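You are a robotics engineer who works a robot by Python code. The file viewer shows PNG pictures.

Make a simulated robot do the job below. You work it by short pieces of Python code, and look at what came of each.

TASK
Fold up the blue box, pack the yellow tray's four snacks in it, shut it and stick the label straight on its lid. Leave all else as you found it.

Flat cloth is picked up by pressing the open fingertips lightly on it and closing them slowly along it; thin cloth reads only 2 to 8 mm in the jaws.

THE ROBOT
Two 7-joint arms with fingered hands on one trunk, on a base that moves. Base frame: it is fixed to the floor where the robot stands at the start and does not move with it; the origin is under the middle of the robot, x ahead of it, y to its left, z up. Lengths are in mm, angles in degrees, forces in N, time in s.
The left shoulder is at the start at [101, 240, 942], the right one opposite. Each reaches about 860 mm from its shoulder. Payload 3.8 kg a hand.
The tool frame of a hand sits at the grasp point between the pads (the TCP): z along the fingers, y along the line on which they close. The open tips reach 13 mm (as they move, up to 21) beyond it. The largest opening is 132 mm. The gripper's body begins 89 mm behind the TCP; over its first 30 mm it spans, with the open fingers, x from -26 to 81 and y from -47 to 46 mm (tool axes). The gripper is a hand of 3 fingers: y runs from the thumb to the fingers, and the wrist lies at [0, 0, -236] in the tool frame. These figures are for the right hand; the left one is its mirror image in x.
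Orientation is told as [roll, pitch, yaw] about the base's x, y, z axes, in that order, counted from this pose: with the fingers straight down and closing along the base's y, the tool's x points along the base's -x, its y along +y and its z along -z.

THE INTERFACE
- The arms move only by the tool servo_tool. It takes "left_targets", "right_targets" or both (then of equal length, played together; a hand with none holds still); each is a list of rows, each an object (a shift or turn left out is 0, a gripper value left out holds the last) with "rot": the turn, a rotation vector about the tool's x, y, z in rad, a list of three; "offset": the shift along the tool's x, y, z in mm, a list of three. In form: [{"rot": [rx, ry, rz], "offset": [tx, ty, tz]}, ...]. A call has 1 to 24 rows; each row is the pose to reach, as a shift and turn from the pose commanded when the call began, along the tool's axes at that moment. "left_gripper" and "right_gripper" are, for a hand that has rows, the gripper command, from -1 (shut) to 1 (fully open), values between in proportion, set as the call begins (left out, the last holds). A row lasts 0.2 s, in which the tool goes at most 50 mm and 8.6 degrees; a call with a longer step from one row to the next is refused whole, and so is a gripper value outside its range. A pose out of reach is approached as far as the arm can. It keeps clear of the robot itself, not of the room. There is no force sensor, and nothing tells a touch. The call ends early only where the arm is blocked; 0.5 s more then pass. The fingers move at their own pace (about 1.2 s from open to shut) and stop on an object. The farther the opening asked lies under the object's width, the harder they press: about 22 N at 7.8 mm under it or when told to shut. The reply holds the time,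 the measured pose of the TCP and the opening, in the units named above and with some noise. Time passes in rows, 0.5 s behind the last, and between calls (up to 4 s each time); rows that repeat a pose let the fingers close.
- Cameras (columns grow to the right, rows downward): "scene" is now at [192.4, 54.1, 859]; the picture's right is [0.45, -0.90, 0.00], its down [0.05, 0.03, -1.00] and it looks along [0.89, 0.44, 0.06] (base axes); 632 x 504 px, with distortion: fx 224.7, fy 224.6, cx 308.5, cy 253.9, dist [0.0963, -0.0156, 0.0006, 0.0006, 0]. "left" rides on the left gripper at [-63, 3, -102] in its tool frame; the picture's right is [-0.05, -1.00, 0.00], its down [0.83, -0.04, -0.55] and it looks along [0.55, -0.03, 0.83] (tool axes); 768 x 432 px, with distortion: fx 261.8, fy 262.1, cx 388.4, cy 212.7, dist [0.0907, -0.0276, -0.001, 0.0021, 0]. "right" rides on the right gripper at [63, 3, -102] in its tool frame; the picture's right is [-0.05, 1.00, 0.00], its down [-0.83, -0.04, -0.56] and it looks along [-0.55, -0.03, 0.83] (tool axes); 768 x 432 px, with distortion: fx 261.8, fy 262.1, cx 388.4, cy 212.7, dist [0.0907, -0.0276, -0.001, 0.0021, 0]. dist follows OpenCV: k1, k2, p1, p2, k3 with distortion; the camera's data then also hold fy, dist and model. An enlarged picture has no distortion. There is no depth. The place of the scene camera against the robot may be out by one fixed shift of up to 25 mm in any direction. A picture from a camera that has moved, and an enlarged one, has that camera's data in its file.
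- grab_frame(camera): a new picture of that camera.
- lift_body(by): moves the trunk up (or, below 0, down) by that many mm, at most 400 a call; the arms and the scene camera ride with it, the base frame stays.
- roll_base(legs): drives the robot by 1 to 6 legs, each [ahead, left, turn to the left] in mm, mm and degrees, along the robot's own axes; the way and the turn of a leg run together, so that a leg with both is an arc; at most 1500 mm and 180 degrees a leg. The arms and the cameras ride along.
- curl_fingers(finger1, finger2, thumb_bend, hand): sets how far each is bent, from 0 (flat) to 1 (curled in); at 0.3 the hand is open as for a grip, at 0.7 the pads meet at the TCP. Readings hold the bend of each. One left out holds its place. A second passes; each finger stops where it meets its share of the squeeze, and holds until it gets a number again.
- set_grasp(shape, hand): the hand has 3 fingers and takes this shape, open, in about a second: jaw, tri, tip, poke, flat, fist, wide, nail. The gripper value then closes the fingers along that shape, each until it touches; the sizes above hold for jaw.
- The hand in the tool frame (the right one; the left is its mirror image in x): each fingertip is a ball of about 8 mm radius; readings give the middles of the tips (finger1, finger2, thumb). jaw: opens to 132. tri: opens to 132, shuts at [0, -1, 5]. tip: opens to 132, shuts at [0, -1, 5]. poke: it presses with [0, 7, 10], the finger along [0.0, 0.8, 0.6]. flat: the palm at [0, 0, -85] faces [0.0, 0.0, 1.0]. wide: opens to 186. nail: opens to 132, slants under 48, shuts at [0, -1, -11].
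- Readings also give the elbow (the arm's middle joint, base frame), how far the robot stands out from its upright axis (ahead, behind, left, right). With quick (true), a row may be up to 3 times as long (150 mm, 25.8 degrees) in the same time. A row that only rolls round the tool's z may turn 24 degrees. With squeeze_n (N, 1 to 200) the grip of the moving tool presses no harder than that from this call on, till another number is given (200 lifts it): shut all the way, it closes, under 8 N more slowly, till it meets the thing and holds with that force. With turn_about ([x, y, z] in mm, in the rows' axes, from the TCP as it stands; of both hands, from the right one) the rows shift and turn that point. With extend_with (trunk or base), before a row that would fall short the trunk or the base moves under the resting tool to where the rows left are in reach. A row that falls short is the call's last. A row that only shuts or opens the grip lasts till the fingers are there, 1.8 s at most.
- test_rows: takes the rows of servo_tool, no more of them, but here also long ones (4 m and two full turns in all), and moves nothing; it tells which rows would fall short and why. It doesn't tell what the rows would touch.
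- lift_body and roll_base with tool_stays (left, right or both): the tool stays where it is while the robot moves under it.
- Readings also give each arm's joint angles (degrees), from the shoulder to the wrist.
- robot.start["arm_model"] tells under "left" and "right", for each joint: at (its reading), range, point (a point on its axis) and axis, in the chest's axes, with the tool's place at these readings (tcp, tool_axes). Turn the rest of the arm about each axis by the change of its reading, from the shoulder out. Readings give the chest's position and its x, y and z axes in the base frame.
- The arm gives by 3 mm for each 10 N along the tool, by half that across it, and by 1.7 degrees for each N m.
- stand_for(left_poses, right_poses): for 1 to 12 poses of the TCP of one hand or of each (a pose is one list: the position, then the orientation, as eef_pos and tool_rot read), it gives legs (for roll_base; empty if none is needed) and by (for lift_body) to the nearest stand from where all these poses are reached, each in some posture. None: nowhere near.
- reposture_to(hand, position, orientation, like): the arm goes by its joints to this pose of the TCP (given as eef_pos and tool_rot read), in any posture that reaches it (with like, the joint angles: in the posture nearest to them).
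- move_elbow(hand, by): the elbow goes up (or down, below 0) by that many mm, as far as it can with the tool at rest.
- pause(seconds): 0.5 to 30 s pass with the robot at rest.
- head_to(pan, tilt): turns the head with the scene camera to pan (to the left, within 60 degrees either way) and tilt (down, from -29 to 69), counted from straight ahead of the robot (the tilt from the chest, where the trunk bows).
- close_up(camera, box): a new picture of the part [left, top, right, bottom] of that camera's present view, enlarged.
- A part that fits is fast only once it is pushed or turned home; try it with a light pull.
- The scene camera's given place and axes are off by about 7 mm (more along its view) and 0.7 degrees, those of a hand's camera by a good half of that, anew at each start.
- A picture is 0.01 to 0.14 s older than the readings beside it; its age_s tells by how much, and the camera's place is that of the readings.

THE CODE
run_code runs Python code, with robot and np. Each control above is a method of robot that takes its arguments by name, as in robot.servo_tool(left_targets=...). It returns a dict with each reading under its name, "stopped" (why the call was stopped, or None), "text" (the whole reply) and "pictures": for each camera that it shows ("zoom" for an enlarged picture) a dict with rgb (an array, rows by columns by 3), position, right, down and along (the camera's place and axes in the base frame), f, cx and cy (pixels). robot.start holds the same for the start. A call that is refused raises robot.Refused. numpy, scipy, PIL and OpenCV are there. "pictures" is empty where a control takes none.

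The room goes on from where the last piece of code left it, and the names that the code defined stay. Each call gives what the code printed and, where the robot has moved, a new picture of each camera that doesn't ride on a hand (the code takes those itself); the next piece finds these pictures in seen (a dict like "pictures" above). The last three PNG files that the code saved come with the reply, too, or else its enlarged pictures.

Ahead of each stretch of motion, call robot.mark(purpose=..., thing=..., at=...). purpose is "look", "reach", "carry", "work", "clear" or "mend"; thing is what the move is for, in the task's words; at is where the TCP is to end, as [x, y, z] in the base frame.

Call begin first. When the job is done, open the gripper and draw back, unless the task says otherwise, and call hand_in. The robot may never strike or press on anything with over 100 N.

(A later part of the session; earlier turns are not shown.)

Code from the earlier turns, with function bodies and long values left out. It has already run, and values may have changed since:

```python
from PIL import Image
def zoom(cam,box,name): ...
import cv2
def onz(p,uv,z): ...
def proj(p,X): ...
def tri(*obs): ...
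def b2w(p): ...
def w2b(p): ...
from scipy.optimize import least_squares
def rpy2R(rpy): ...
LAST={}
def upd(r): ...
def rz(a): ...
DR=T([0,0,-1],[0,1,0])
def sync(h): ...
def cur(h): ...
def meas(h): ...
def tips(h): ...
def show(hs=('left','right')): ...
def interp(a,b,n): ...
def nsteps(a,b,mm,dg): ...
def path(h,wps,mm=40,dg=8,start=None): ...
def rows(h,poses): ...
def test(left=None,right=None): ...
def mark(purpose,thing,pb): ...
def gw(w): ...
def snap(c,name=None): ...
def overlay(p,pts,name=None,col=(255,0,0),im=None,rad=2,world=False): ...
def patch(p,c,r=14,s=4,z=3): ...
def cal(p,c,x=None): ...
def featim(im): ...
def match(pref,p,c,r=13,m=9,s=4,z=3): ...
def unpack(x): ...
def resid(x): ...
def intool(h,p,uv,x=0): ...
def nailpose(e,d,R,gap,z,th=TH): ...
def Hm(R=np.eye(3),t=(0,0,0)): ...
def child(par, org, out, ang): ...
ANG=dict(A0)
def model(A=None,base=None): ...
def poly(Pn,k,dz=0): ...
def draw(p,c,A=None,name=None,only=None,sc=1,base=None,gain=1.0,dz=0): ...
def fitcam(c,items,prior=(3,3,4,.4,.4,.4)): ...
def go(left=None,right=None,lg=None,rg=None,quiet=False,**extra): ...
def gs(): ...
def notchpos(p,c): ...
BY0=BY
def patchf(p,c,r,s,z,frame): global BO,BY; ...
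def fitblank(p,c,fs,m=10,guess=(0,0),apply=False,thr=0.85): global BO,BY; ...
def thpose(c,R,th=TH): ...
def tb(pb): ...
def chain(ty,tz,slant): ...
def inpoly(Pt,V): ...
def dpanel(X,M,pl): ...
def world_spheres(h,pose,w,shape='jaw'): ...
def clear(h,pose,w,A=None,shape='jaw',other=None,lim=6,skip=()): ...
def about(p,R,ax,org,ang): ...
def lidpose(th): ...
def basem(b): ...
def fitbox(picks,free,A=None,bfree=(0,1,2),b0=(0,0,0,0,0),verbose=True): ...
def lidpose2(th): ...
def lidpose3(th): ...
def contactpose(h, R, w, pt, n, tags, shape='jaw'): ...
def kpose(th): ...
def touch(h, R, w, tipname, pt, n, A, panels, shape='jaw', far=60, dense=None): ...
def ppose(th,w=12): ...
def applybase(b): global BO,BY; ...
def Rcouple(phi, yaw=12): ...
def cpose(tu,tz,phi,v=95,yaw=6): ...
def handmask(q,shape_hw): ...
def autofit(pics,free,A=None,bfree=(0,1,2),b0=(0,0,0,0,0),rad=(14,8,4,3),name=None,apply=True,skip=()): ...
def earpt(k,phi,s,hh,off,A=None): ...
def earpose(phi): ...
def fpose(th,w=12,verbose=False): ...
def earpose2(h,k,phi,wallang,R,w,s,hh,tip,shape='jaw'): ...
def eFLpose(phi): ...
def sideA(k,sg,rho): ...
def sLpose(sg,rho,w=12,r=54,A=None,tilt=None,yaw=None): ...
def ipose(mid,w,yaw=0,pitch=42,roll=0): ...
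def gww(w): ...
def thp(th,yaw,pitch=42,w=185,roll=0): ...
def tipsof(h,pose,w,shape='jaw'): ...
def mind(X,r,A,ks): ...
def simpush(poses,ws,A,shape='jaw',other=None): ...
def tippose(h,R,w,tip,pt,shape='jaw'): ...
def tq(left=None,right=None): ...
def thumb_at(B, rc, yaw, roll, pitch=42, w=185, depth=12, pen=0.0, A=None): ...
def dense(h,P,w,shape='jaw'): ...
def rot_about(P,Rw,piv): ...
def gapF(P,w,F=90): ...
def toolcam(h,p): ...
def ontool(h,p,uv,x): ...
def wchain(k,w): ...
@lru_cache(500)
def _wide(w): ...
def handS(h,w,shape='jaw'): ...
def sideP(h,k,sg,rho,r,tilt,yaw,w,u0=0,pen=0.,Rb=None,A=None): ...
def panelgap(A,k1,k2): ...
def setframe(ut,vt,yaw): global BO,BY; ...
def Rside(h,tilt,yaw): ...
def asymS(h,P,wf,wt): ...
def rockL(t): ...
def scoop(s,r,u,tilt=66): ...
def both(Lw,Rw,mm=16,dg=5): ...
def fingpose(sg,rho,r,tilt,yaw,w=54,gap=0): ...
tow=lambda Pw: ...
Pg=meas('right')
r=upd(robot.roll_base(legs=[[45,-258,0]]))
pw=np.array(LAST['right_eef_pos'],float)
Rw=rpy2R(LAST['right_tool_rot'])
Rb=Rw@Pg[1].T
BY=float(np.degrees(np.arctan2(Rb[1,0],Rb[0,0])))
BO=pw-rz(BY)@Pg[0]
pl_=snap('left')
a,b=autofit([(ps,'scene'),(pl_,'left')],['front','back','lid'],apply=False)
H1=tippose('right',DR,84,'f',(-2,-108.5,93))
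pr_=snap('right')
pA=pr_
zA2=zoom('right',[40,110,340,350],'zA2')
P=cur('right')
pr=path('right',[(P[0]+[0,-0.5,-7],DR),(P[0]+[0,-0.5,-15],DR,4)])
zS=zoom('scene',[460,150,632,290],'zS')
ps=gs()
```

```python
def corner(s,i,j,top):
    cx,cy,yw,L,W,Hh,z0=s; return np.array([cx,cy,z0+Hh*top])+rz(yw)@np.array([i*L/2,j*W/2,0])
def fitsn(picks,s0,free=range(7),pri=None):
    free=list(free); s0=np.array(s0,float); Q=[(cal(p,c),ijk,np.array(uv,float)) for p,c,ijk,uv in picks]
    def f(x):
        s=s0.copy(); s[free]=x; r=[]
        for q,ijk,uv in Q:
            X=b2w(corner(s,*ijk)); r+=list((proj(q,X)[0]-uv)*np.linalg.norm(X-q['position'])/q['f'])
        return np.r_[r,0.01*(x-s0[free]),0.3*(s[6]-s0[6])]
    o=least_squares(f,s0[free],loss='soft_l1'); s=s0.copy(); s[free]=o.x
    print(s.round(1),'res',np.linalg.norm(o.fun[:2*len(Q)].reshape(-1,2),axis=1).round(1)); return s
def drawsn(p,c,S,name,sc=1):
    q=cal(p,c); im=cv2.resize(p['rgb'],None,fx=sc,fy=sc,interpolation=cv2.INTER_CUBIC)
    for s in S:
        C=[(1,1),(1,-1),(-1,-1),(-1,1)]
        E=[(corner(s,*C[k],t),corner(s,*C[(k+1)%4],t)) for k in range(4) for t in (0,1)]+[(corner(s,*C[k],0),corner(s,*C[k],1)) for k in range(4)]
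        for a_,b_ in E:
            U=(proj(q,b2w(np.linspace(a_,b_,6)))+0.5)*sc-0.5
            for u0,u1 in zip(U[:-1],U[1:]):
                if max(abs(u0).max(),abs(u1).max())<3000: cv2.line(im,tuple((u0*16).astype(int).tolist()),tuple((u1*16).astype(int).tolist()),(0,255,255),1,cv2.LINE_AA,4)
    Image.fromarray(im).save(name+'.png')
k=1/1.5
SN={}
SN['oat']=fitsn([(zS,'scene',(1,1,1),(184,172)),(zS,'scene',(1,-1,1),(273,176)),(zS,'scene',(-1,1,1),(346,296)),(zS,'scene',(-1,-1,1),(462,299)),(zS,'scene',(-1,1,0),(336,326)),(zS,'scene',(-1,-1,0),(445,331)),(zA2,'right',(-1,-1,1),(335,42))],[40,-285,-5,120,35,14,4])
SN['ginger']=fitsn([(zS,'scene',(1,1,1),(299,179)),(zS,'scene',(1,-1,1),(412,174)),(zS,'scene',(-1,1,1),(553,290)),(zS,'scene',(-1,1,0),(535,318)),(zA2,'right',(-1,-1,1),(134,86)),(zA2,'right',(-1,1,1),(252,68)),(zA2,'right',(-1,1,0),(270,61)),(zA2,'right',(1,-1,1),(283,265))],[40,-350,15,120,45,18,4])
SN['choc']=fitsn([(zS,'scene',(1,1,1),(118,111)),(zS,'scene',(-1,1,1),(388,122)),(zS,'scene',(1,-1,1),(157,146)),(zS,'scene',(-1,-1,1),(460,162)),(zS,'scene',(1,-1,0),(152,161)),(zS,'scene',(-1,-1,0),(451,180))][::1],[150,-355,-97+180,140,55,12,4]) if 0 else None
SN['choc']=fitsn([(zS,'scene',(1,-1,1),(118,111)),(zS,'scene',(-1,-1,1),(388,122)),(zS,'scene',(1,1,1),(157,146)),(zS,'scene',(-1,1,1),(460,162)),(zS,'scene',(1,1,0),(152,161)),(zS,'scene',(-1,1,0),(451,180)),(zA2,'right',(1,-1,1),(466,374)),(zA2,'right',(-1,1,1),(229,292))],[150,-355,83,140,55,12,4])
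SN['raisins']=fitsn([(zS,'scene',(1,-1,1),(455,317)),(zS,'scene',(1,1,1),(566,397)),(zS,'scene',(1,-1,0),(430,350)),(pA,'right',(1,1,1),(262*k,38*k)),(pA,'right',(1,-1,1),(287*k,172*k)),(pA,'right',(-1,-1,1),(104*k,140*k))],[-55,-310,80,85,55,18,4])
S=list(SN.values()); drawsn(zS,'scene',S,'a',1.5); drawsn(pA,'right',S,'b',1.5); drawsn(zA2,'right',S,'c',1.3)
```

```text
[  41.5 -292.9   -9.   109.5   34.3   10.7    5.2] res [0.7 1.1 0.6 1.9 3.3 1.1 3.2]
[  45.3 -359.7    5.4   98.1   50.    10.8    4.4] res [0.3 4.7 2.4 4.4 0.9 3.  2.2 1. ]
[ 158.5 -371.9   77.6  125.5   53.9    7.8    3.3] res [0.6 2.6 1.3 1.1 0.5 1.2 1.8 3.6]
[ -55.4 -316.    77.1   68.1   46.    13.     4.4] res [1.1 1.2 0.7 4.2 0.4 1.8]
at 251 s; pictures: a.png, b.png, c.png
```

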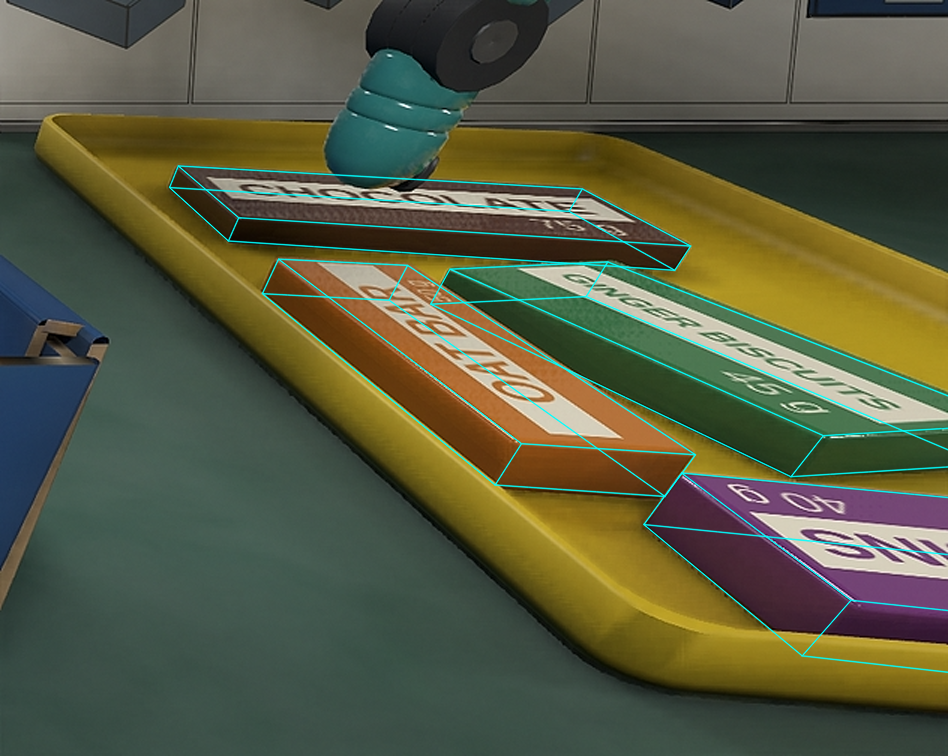

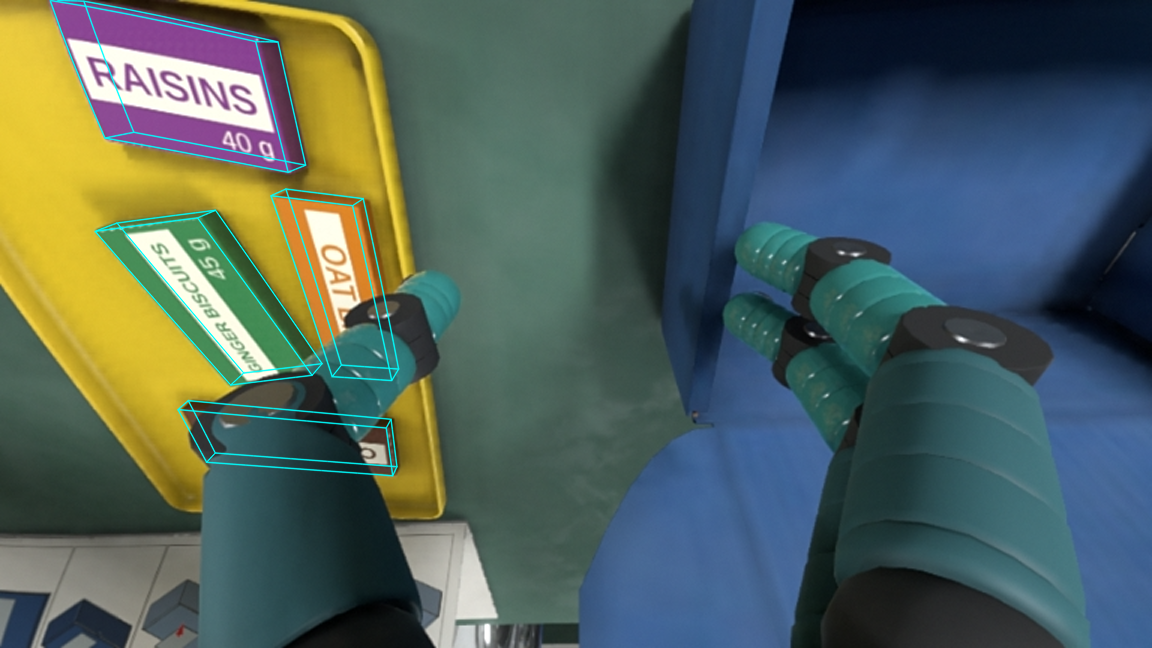

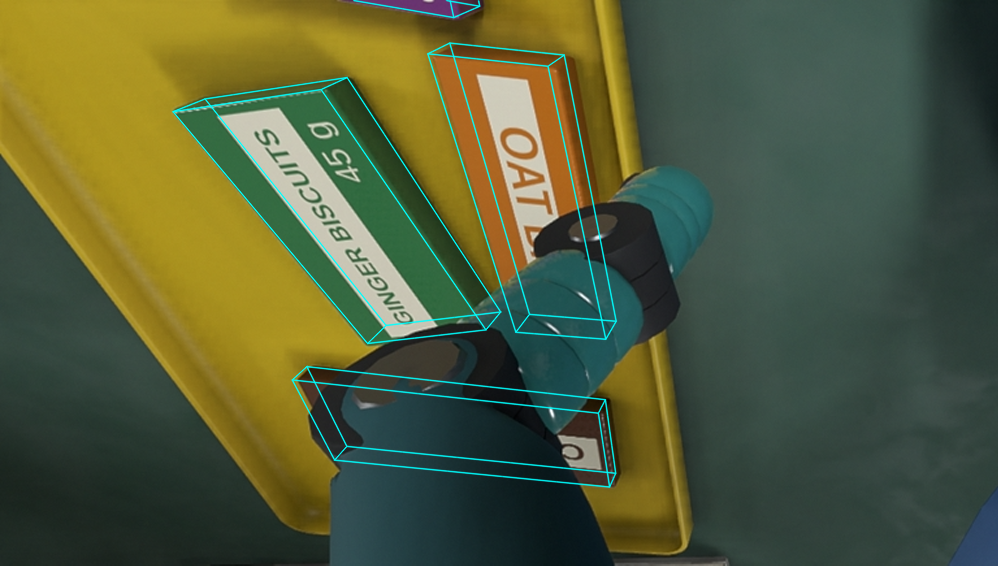

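```python
s=SN['choc']; P=cur('right')
for yw in (s[2]-180,s[2]):
    R=rz(yw)@DR; Hc=(np.array([s[0],s[1],70.]),R)
    pr=path('right',[(P[0]+[0,-12,22],DR),((60,-290,105),rz(yw*0.6)@DR),Hc,((s[0],s[1],17),R)],mm=40,dg=8.4)
    print(round(yw),len(pr),tq(right=pr),[clear('right',Q,72,lim=10) for Q in pr[1:] if clear('right',Q,72,lim=10)])
q=cal(pA,'right'); qs=cal(zS,'scene')
print('far-left rim',tri([(q,(445/1.5,510/1.5)),(qs,(33,77))]) if 0 else w2b(onz(q,(445/1.5,510/1.5),879.1+20)).round(), w2b(onz(qs,(33,77),879.1+20)).round(), w2b(onz(qs,(200,81),879.1+20)).round(), w2b(onz(qs,(390,88),879.1+20)).round())
```

```text
-102 16 right hand would fall short: row 14, 15, 16 (row 14: the arm is stretched; short by 22.0 mm and 6.0 degrees; the last pose is in reach with the trunk moved by -50.0 mm; w [{'table:f1_tip': 5, 'table:f2_tip': 5, 'table:th_tip': 4}]
78 13 right hand would fall short: row 11, 12, 13 (row 11: the arm is stretched; short by 23.0 mm and 5.0 degrees; the last pose is in reach with the trunk moved by -50.0 mm; w [{'table:f1_tip': 5, 'table:f2_tip': 5, 'table:th_tip': 4}]
far-left rim [ 233. -281.   20.] [ 230. -283.   20.] [ 220. -371.   20.] [ 205. -464.   20.]
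at 251 s; pictures: scene
```

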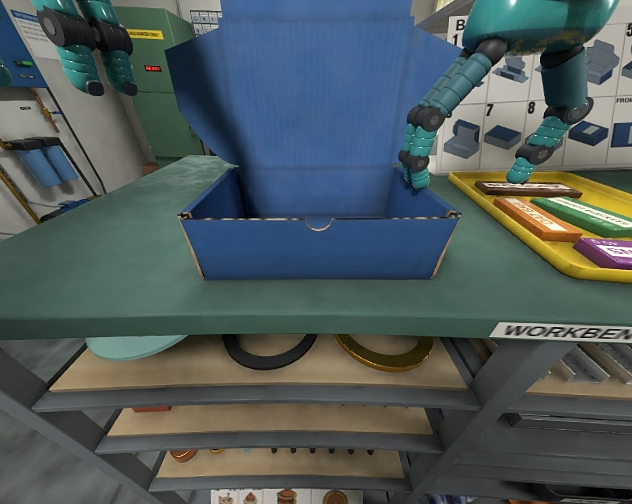

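```python
yw=s[2]; R=rz(yw)@DR; Hc=(np.array([s[0]-45,s[1],72.]),R)
pr=path('right',[(P[0]+[0,-12,22],DR),((40,-280,105),rz(yw*0.55)@DR),Hc],mm=40,dg=8.4)
print(len(pr),tq(right=pr+[(np.array([s[0]-45,s[1],17.]),R)]))
mark('reach','chocolate',[s[0],s[1],17])
go(right=pr,rg=gww(74),quiet=True)
r=upd(robot.roll_base(legs=[[45,0,0]])); print(r['stopped'],LAST['robot x, y, heading']); sync('left'); sync('right'); show()
pr_=snap('right'); drawsn(pr_,'right',SN.values(),'b',1.5); ps=gs(); drawsn(ps,'scene',SN.values(),'a',2)
```

```text
12 every row is in reach
None [194.6, 389.4, -9.9]
left meas [ 15.42 200.67 166.6 ] err [-1.81  0.12  0.46] rot err [-0.03 -0.14 -0.  ] w 100.7 bend [0.4, 0.4, 0.4] q [ 89.  62. -63. 100.  98. -98. -52.]
    tips [[-15.5, 151.5, 160.5], [5.6, 143.1, 161.9], [36.7, 255.7, 163.0]]
right meas [ 157.05 -371.58   73.3 ] err [-1.44  1.18  1.11] rot err [-0.01 -0.03 -0.01] w 73.3 bend [0.48, 0.48, 0.48] q [  84.   50.  -65.   43.   87.  -91. -159.]
    tips [[110.7, -373.3, 68.4], [115.6, -350.7, 68.4], [202.1, -381.4, 69.4]]
at 256 s; pictures: scene, right.png, b.png, a.png
```

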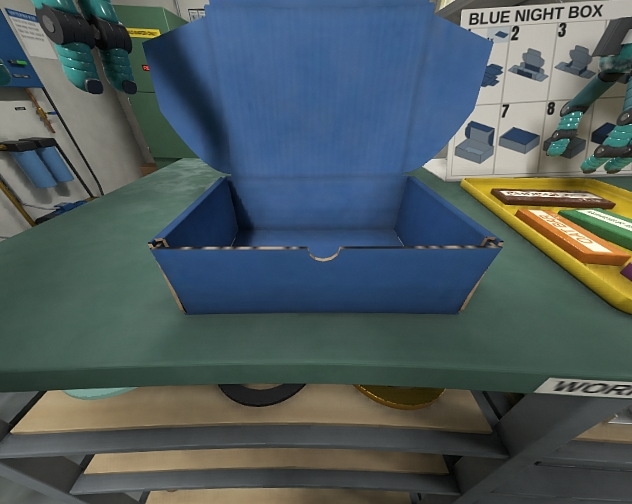

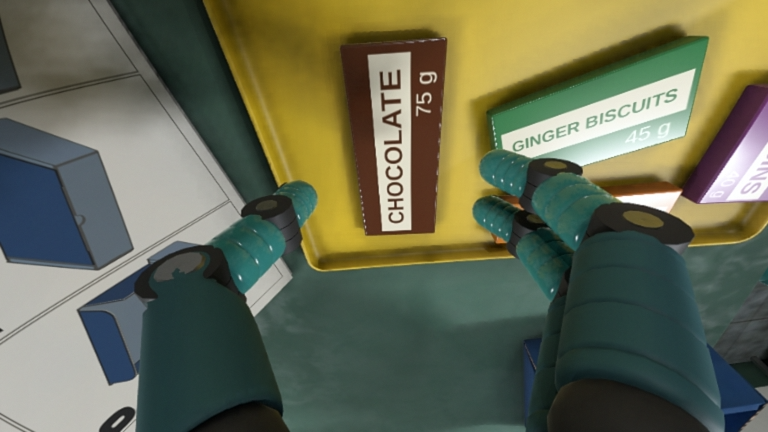

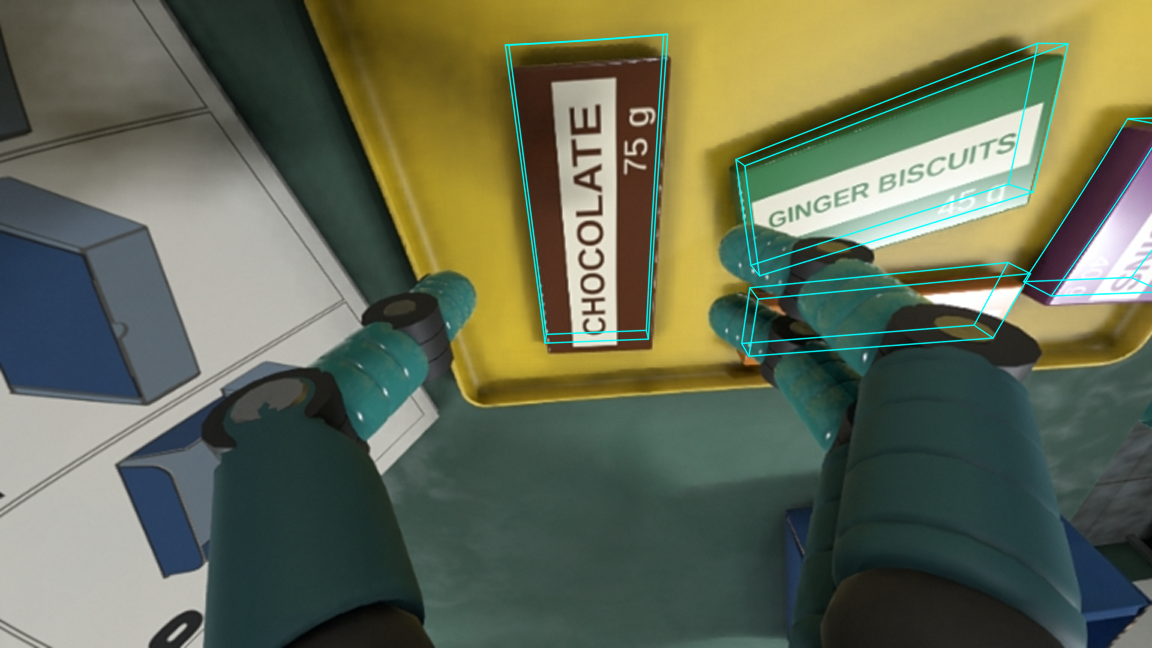

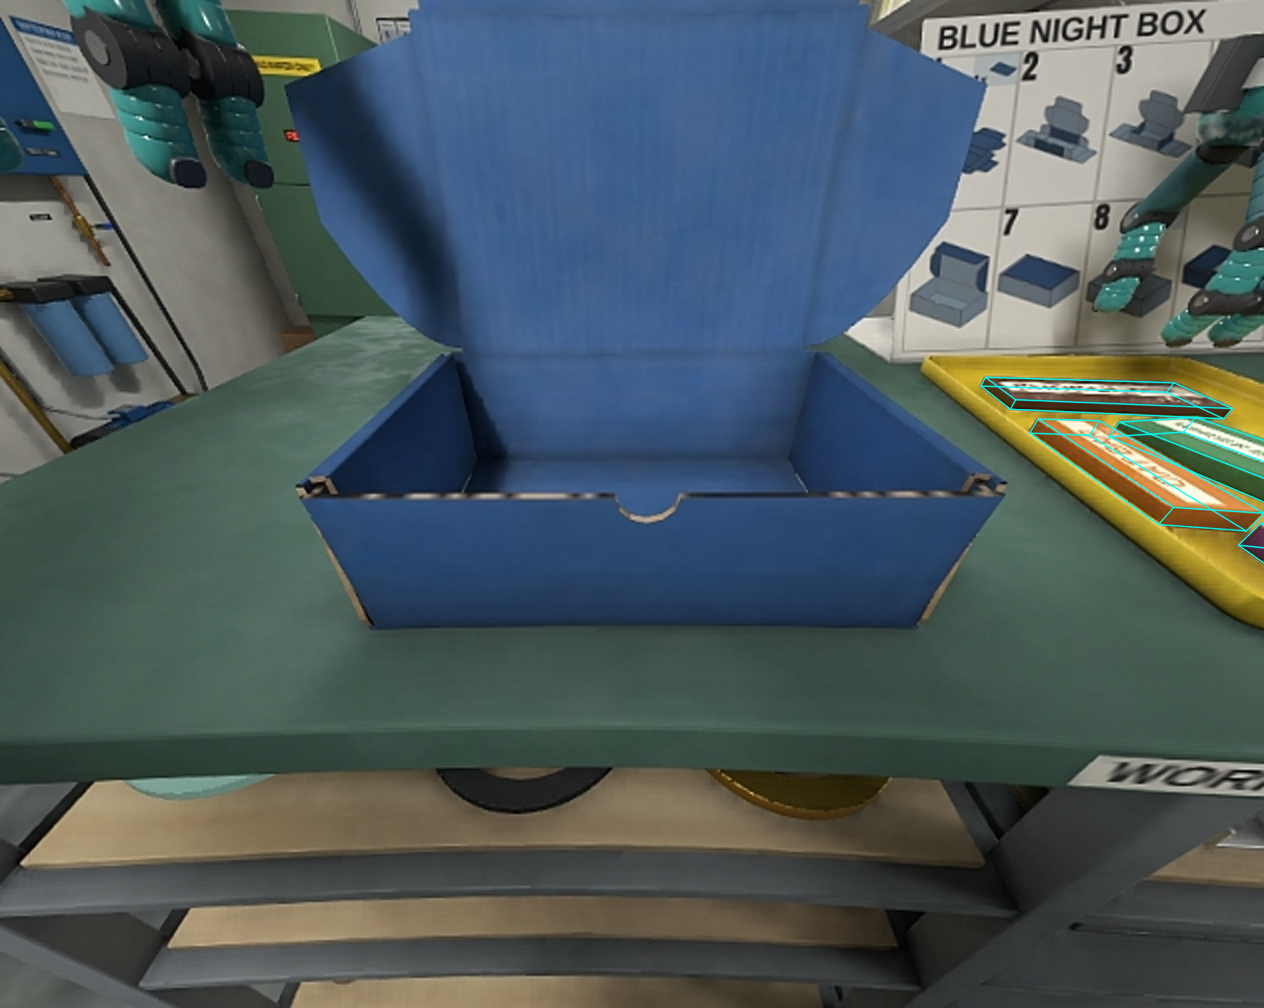

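```python
pB=pr_; zS2=zoom('scene',[480,170,632,291],'zS2')
zc=zoom('right',[300,10,500,250],'zc')
def top_fit(p,c,uvs,z):
    X=np.array([w2b(onz(cal(p,c),uv,879.1+z)) for uv in uvs]); print(X.round(1).tolist()); return X
for z in (8,12,16,20):
    X=top_fit(pB,'right',[(341,47),(447,39),(435,233),(365,235)],z); print(z,X.mean(0).round(1),np.linalg.norm(np.diff(np.vstack([X,X[:1]]),axis=0),axis=1).round(1))
qs=cal(zS,'scene'); qB=cal(pB,'right'); qA=cal(zA2,'right')
```

```text
[[172.3, -431.7, 8.0], [117.8, -420.2, 8.0], [144.4, -294.4, 8.0], [199.8, -307.2, 8.0]]
8 [ 158.6 -363.4    8. ] [ 55.6 128.6  56.9 127.5]
[[171.6, -431.7, 12.0], [118.5, -420.5, 12.0], [144.4, -297.7, 12.0], [198.5, -310.2, 12.0]]
12 [ 158.3 -365.    12. ] [ 54.3 125.6  55.5 124.5]
[[171.0, -431.7, 16.0], [119.2, -420.8, 16.0], [144.5, -300.9, 16.0], [197.3, -313.2, 16.0]]
16 [ 158.  -366.7   16. ] [ 53.  122.5  54.2 121.4]
[[170.4, -431.7, 20.0], [119.8, -421.1, 20.0], [144.5, -304.2, 20.0], [196.0, -316.2, 20.0]]
20 [ 157.7 -368.3   20. ] [ 51.7 119.4  52.8 118.4]
at 256 s; pictures: zS2.png, zc.png
```

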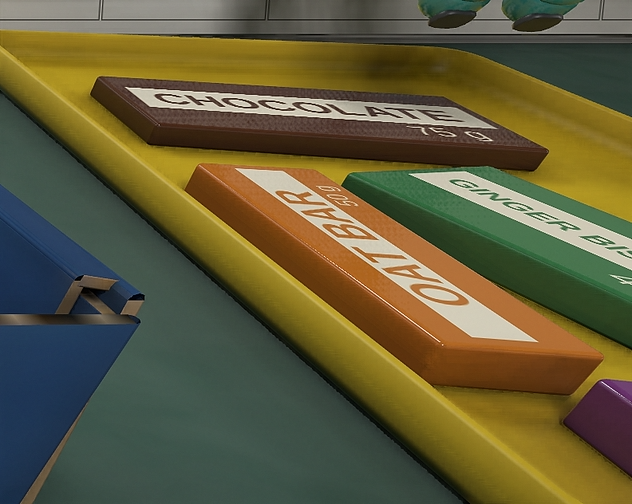

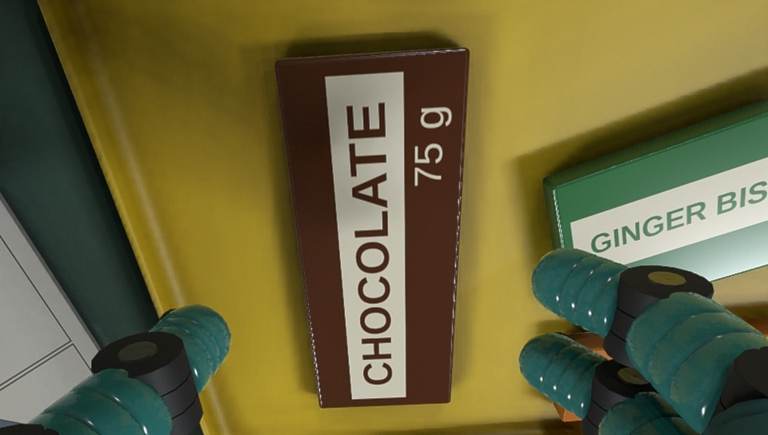

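```python
R=rz(77.3)@DR; G=np.array([158.3+0.8,-365-0.8,16.3])
pr=path('right',[(G+[0,0,25],R,20),(G,R,11)]); print(tq(right=pr))
go(right=pr,rg=gww(66))
go(right=[cur('right')],rg=-1,squeeze_n=12)
pr_=snap('right')
```

```text
every row is in reach
right meas [ 159.63 -365.6    18.7 ] err [0.53 0.2  2.4 ] rot err [-0.05  0.22 -0.05] w 65.4 bend [0.5, 0.5, 0.5] q [  80.   47.  -65.   40.   85.  -86. -159.]
    tips [[116.4, -368.7, 13.7], [121.8, -345.0, 14.0], [201.0, -375.0, 15.0]]
right meas [ 160.64 -364.93   19.5 ] err [1.54 0.87 3.2 ] rot err [-0.08  0.12 -0.05] w 55.2 bend [0.53, 0.53, 0.54] q [  80.   47.  -65.   41.   85.  -86. -159.]
    tips [[122.9, -368.7, 14.0], [127.9, -345.2, 14.5], [195.6, -372.6, 14.8]]
at 258 s; pictures: scene, right.png
```

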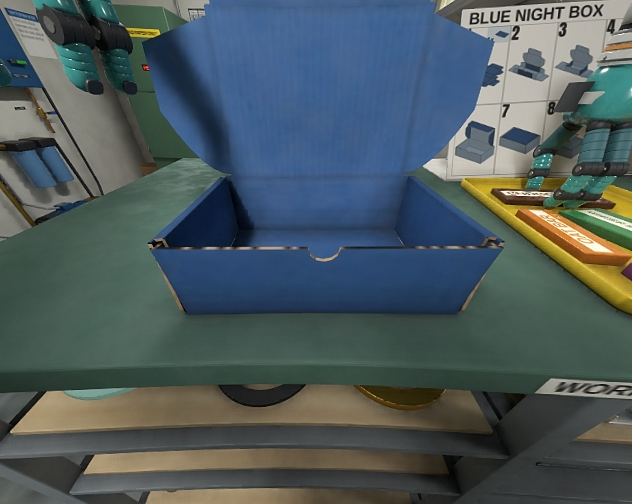

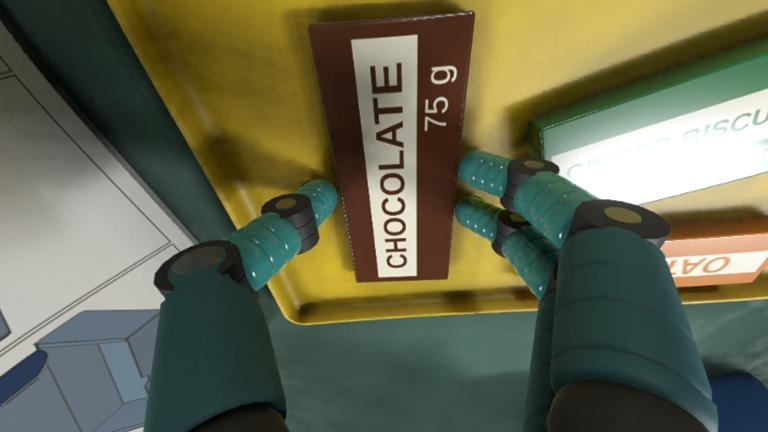

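```python
ps=gs(); pl_=snap('left')
SNw={k:(b2w([v[0],v[1],0]),v[2]+BY) for k,v in SN.items()}
a,b=autofit([(ps,'scene'),(pl_,'left')],['front','lid','dL','dR'],A={'back':83,'lid':-3},apply=False); draw(ps,'scene',a,name='s',sc=2,base=basem(b))
def reframe(b):
    W={k:(b2w([v[0],v[1],0]),v[2]+BY) for k,v in SN.items()}; applybase(b)
    for k,(p,y) in W.items(): SN[k][:2]=w2b(p)[:2]; SN[k][2]=y-BY
reframe(b); ANG.update(a)
P=cur('right')
pr=path('right',[(P[0]+[0,0,14],P[1],9),(P[0]+[-15,8,55],P[1],22),((25,-235,118),rz(28)@DR),((-2,-100,118),rz(6)@DR),((0,20,112),DR),((0,36,88),DR,25)],mm=42,dg=8.4)
def barS(Q,L,W,dz,along):
    g=np.array([[i*L/2,j*W/2,dz] if along=='x' else [j*W/2,i*L/2,dz] for i in np.linspace(-1,1,7) for j in (-1,0,1)]); return Q[0]+g@Q[1].T
for Q in pr:
    c=clear('right',Q,55,lim=12,other=dense('left',meas('left'),100)); X=barS(Q,126,54,15,'x'); d=min(dpanel(X,*v).min() for k,v in model().items())
    if c or d<12: print(Q[0].round(),c,round(d))
print(len(pr),tq(right=pr))
```

```text
{'front': 84.4, 'lid': -4.9, 'dL': 7.4, 'dR': 3.0} base [-2.39 -1.49 -0.09  0.    0.  ] n 389 median res 0.78
box in table frame [-56.3  -50.29   0.  ] 1.0
[ 162. -364.   23.] {'table:f1_tip': 11, 'table:f2_tip': 11, 'table:th_tip': 10} 187
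20 every row is in reach
at 258 s; pictures: scene, left.png, s.png
```

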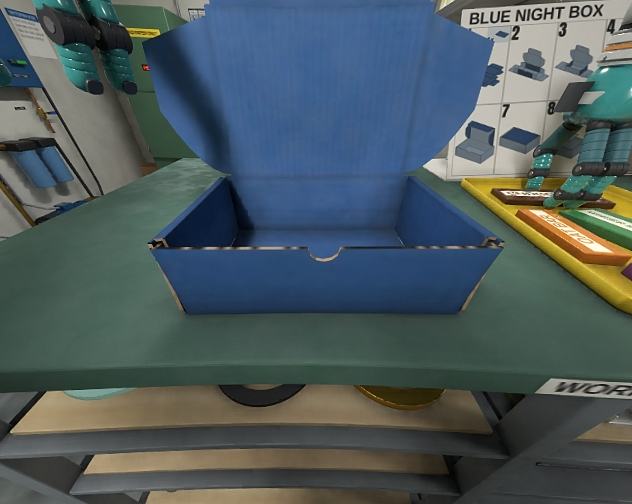

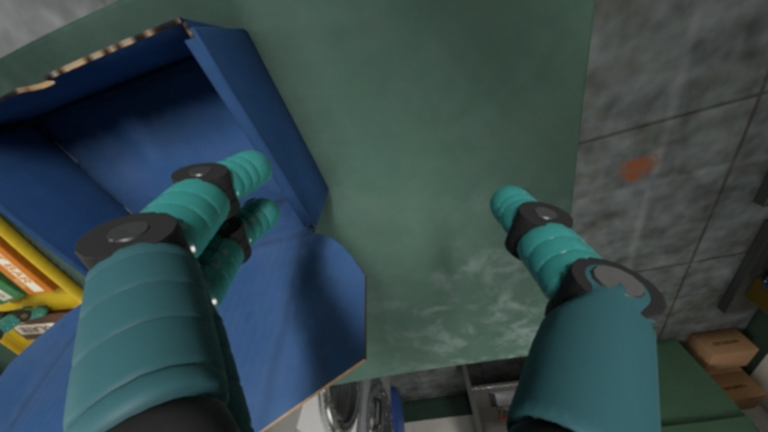

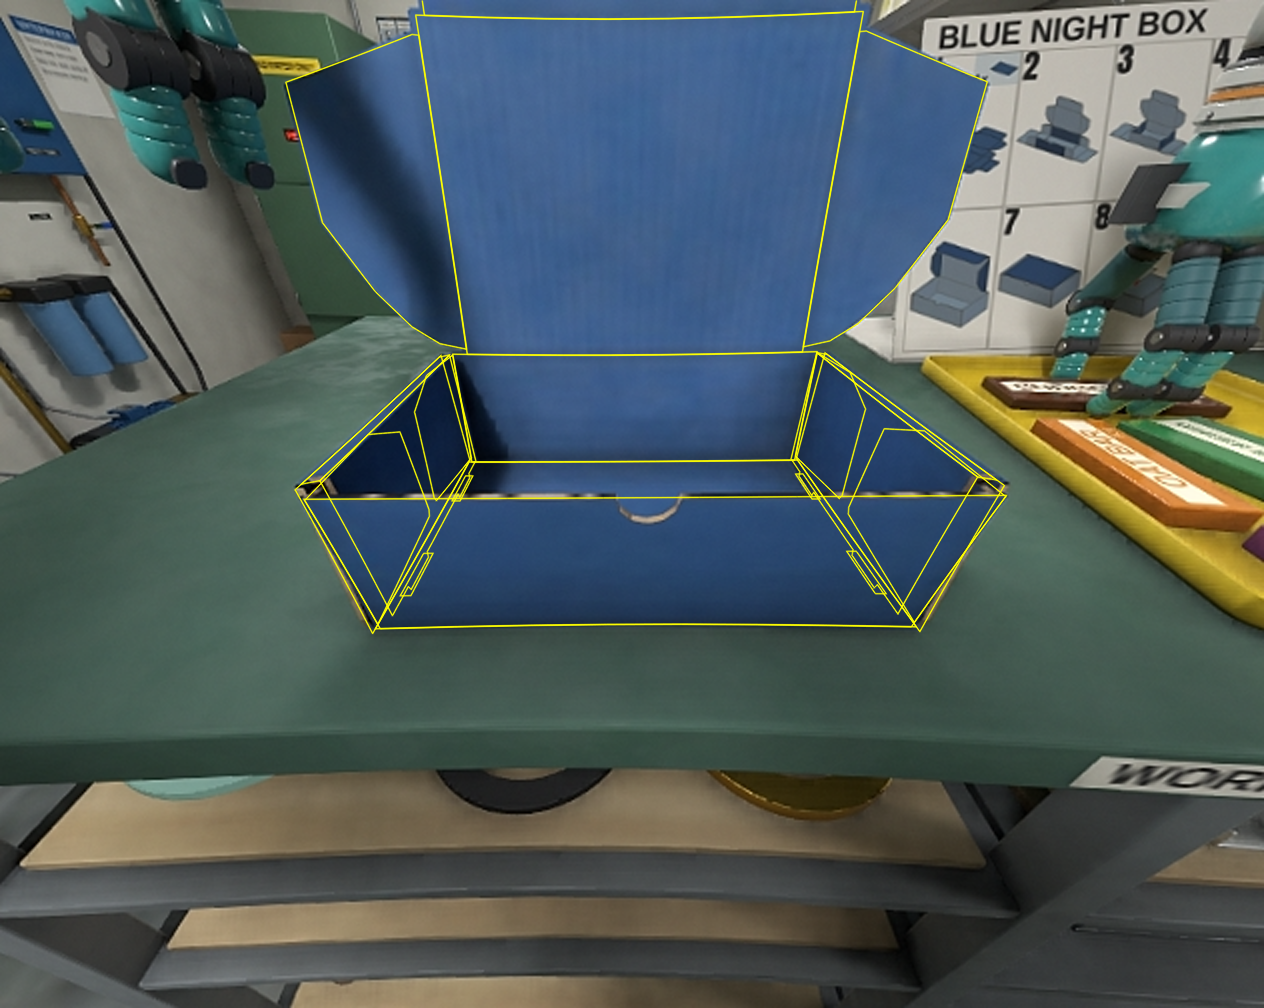

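```python
mark('carry','chocolate',[0,36,18])
go(right=pr[:5],quiet=True); print(LAST['right_grip_width']); pC=snap('right','c')
assert LAST['right_grip_width']>48
go(right=pr[5:])
pr_=snap('right'); draw(pr_,'right',name='r',sc=1.5,only=['base','front','back','r1L','r1R'])
```

```text
50.4
right meas [ 0.87 34.14 87.7 ] err [ 0.87 -1.86 -0.3 ] rot err [ 0.    0.1  -0.06] w 5.6 bend [0.68, 0.67, 0.68] q [ 92.  26. -68.  85.  87. -94. -14.]
    tips [[-10.8, 45.7, 81.8], [12.8, 46.6, 81.0], [0.8, 23.1, 83.9]]
at 263 s; pictures: scene, c.png, right.png, r.png
```

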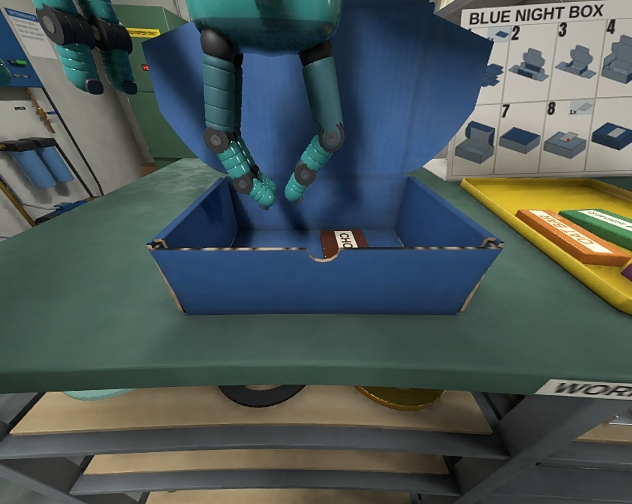

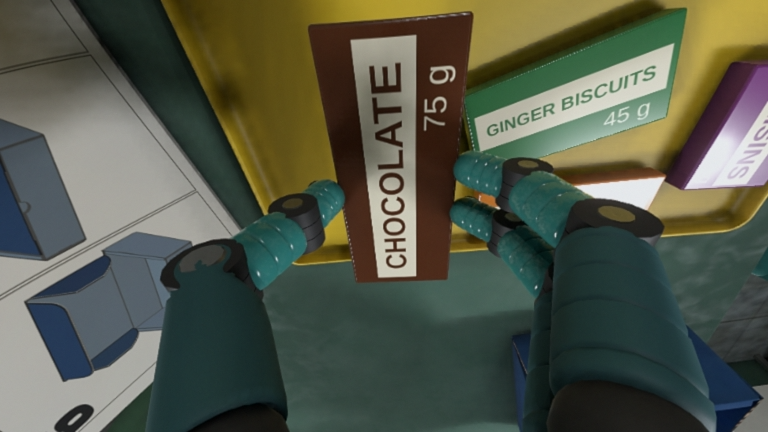

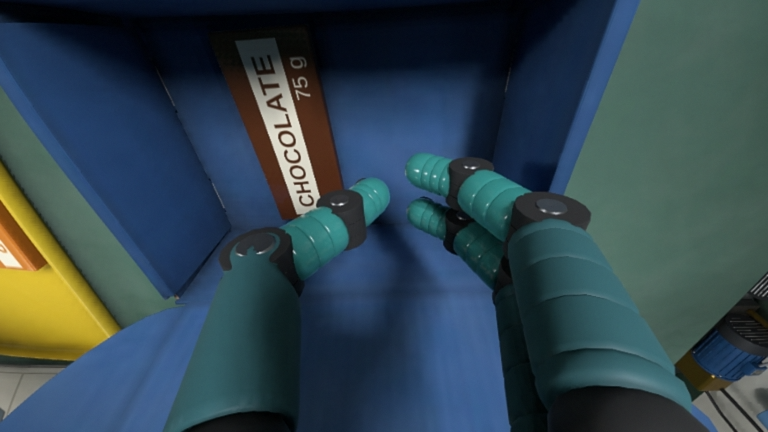

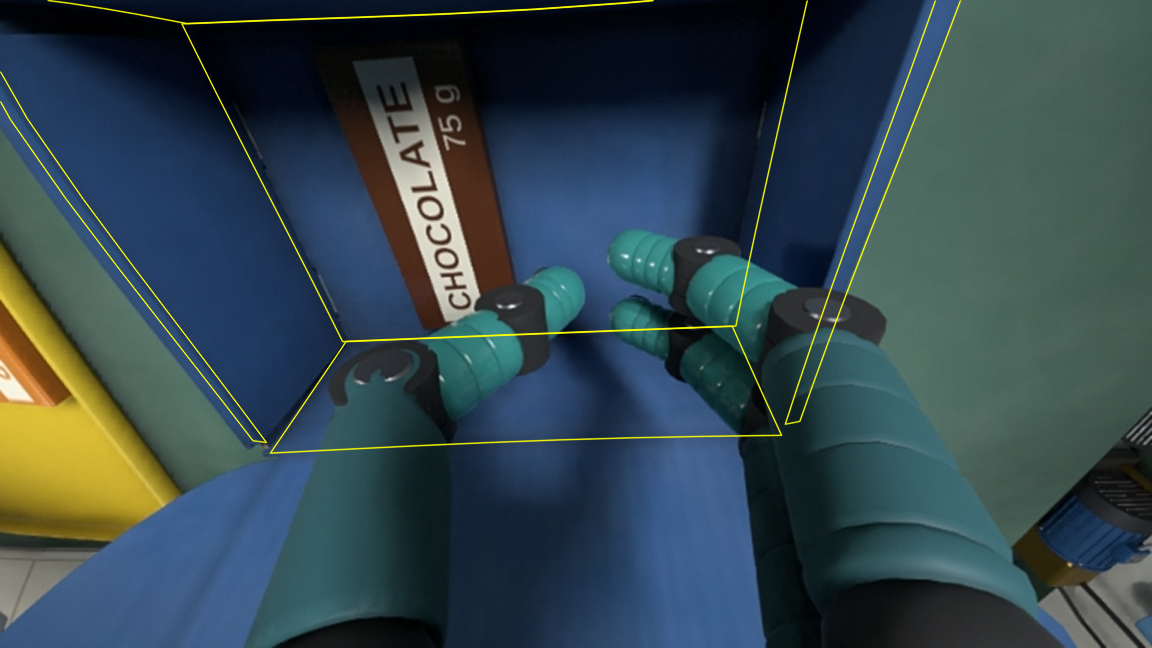

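```python
pD=pr_
X=top_fit(pD,'right',[(210,32),(308,29),(283,221)],11.5)
qA_,qB,qC=cal(pA,'right'),cal(pB,'right'),cal(pC,'right'); qZ=cal(zA2,'right')
for nm,obs in dict(g_nr=[(qZ,(134,86)),(qB,(708,37)),(qC,(686,10))],g_nl=[(qZ,(252,68)),(qB,(686,137)),(qC,(664,117))],g_fr=[(qZ,(283,265)),(qB,(491,114)),(qC,(469,97))],oat_nr=[(qZ,(335,42)),(qB,(682,190)),(qC,(665,175))],rai_fl=[(qA_,(287/1.5,172/1.5)),(qB,(699,202)),(qC,(684,188))],rai_fr=[(qA_,(104/1.5,140/1.5)),(qC,(760,64))]).items():
    Xw,res=tri(*obs); print(nm,w2b(Xw).round(1),res)
zS3=zoom('scene',[560,195,632,290],'zS3')
Image.fromarray(cv2.resize(pB['rgb'][0:260,460:768],None,fx=3,fy=3,interpolation=cv2.INTER_CUBIC)).save('b.png'); Image.fromarray(cv2.resize(pC['rgb'][0:260,460:768],None,fx=3,fy=3,interpolation=cv2.INTER_CUBIC)).save('c.png')
```

```text
[[-64.5, -63.8, 11.5], [-64.4, -10.3, 11.5], [62.3, -60.5, 11.5]]
g_nr [   2.  -384.6   16.5] [0.9, 1.1, 0.6]
g_nl [  -2.9 -333.7   16.4] [0.9, 0.9, 0.4]
g_fr [  99.9 -376.6   16. ] [0.8, 2.6, 2.2]
oat_nr [ -11.5 -295.5   17.4] [1.2, 1.2, 0.1]
rai_fl [ -22.1 -284.4   19.7] [1.0, 1.2, 0.4]
rai_fr [ -37.  -351.2   19.8] [0.1, 0.1]
at 263 s; pictures: zS3.png, b.png, c.png
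```

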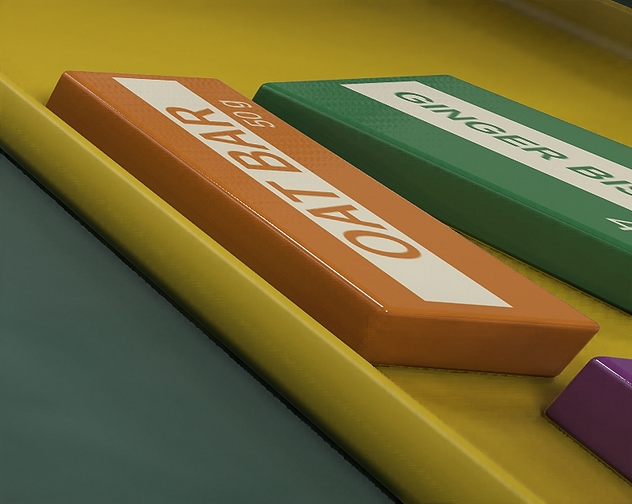

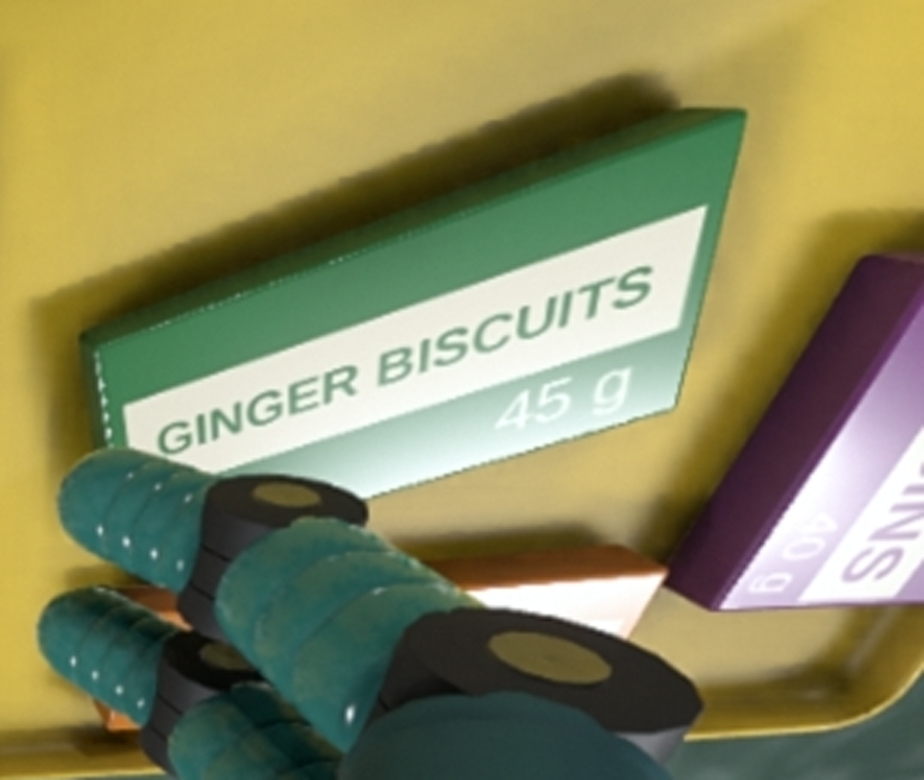

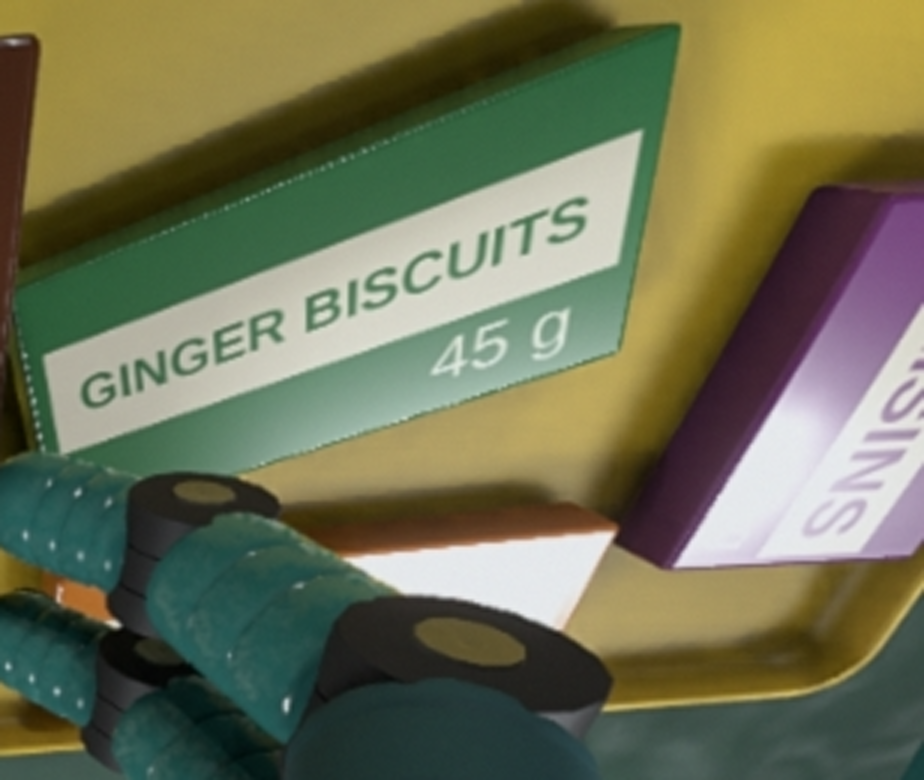

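```python
SN['ginger']=np.array([48.5,-355.1,5.0,98,51,12,4.5]); SN['choc']=np.array([-1,-35.5,1.5,126,54,8.5,2.7])
SN['oat']=np.array([45.3,-287.3,-9,110,34,13,4.5]); SN['raisins']=np.array([-52,-312.8,77.4,68.5,46,15,4.5])
R=rz(5)@DR; G=np.array([48.5,-355.1,0])+rz(5)@np.array([-10,0,0])
pr=path('right',[((0,5,108),DR),((8,-190,112),rz(2)@DR),((30,-320,90),R),(G+[0,0,55],R,25)],mm=45)
print(len(pr),tq(right=pr),[c for c in (clear('right',Q,62,lim=10) for Q in pr) if c])
mark('reach','ginger biscuits',G+[0,0,16])
go(right=pr,rg=gww(62))
pr_=snap('right'); drawsn(pr_,'right',[SN[k] for k in('ginger','oat','raisins')],'b',1.5)
```

```text
12 every row is in reach []
right meas [  38.79 -354.52   54.5 ] err [ 0.25  1.45 -0.5 ] rot err [ 0.1   0.01 -0.26] w 61.8 bend [0.51, 0.51, 0.51] q [ 70.  73. -61.  91.  90. -87. -62.]
    tips [[24.4, -316.6, 50.3], [47.3, -314.6, 49.1], [42.0, -394.9, 50.3]]
at 266 s; pictures: scene, right.png, b.png
```

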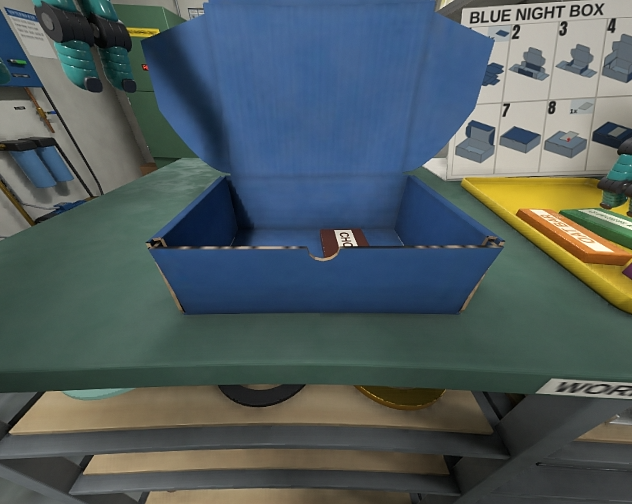

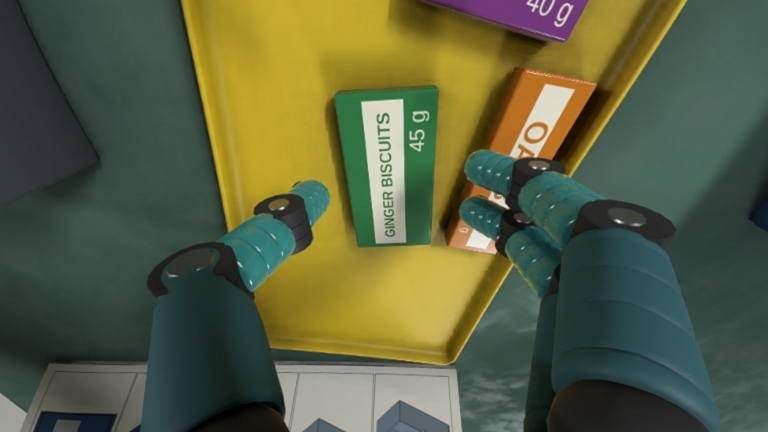

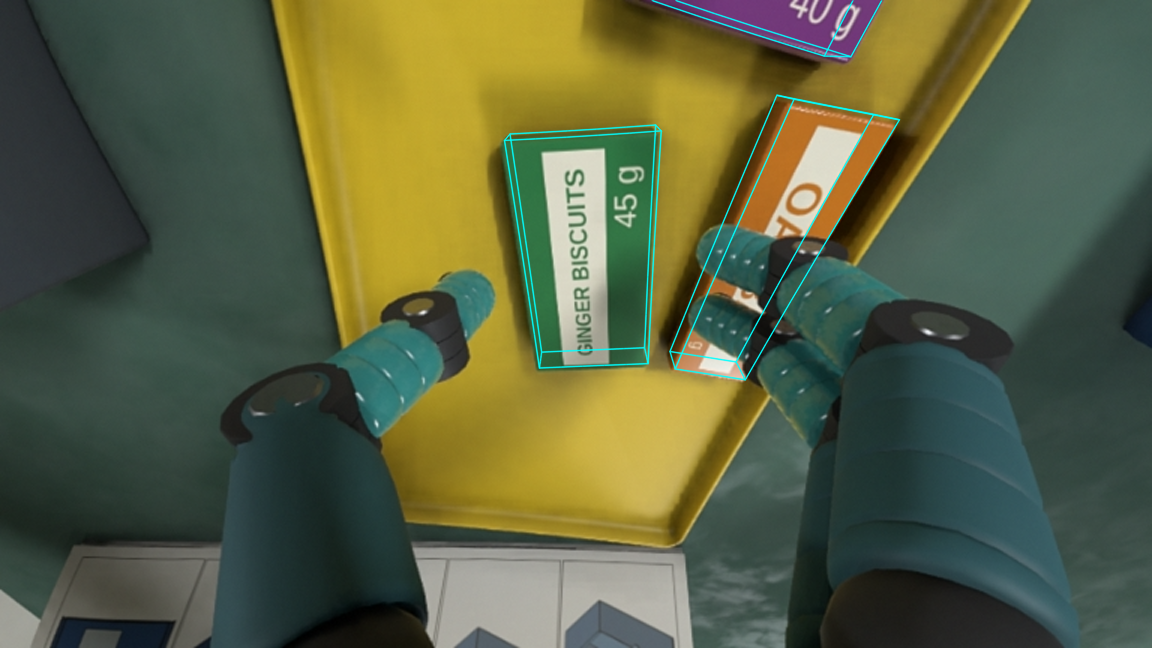

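```python
G2=G+[0,-2.5,15.5]
go(right=path('right',[(G2+[0,0,14],R,14),(G2,R,8)]),quiet=True)
go(right=[cur('right')],rg=-1,squeeze_n=10)
mark('carry','ginger biscuits',[-10,42,18])
P=cur('right'); pr=path('right',[(P[0]+[0,0,14],P[1],9),(P[0]+[-5,8,45],P[1],20)])
go(right=pr); pC=snap('right','c'); z1=zoom('right',[270,120,530,270],'z1')
```

```text
right meas [  39.33 -356.56   19.  ] err [0.79 1.91 3.5 ] rot err [ 0.21 -0.08 -0.26] w 53.2 bend [0.54, 0.54, 0.54] q [ 68.  72. -63.  90.  88. -82. -63.]
    tips [[24.4, -323.5, 13.5], [47.8, -322.2, 14.2], [42.4, -393.5, 14.4]]
right meas [  35.5 -351.1   60.6] err [ 1.96 -0.63  0.1 ] rot err [ 0.2   0.02 -0.26] w 47.4 bend [0.56, 0.56, 0.55] q [ 71.  73. -61.  92.  90. -87. -61.]
    tips [[21.7, -321.1, 55.9], [45.4, -319.4, 55.7], [38.3, -384.7, 56.3]]
at 270 s; pictures: scene, c.png, z1.png
```

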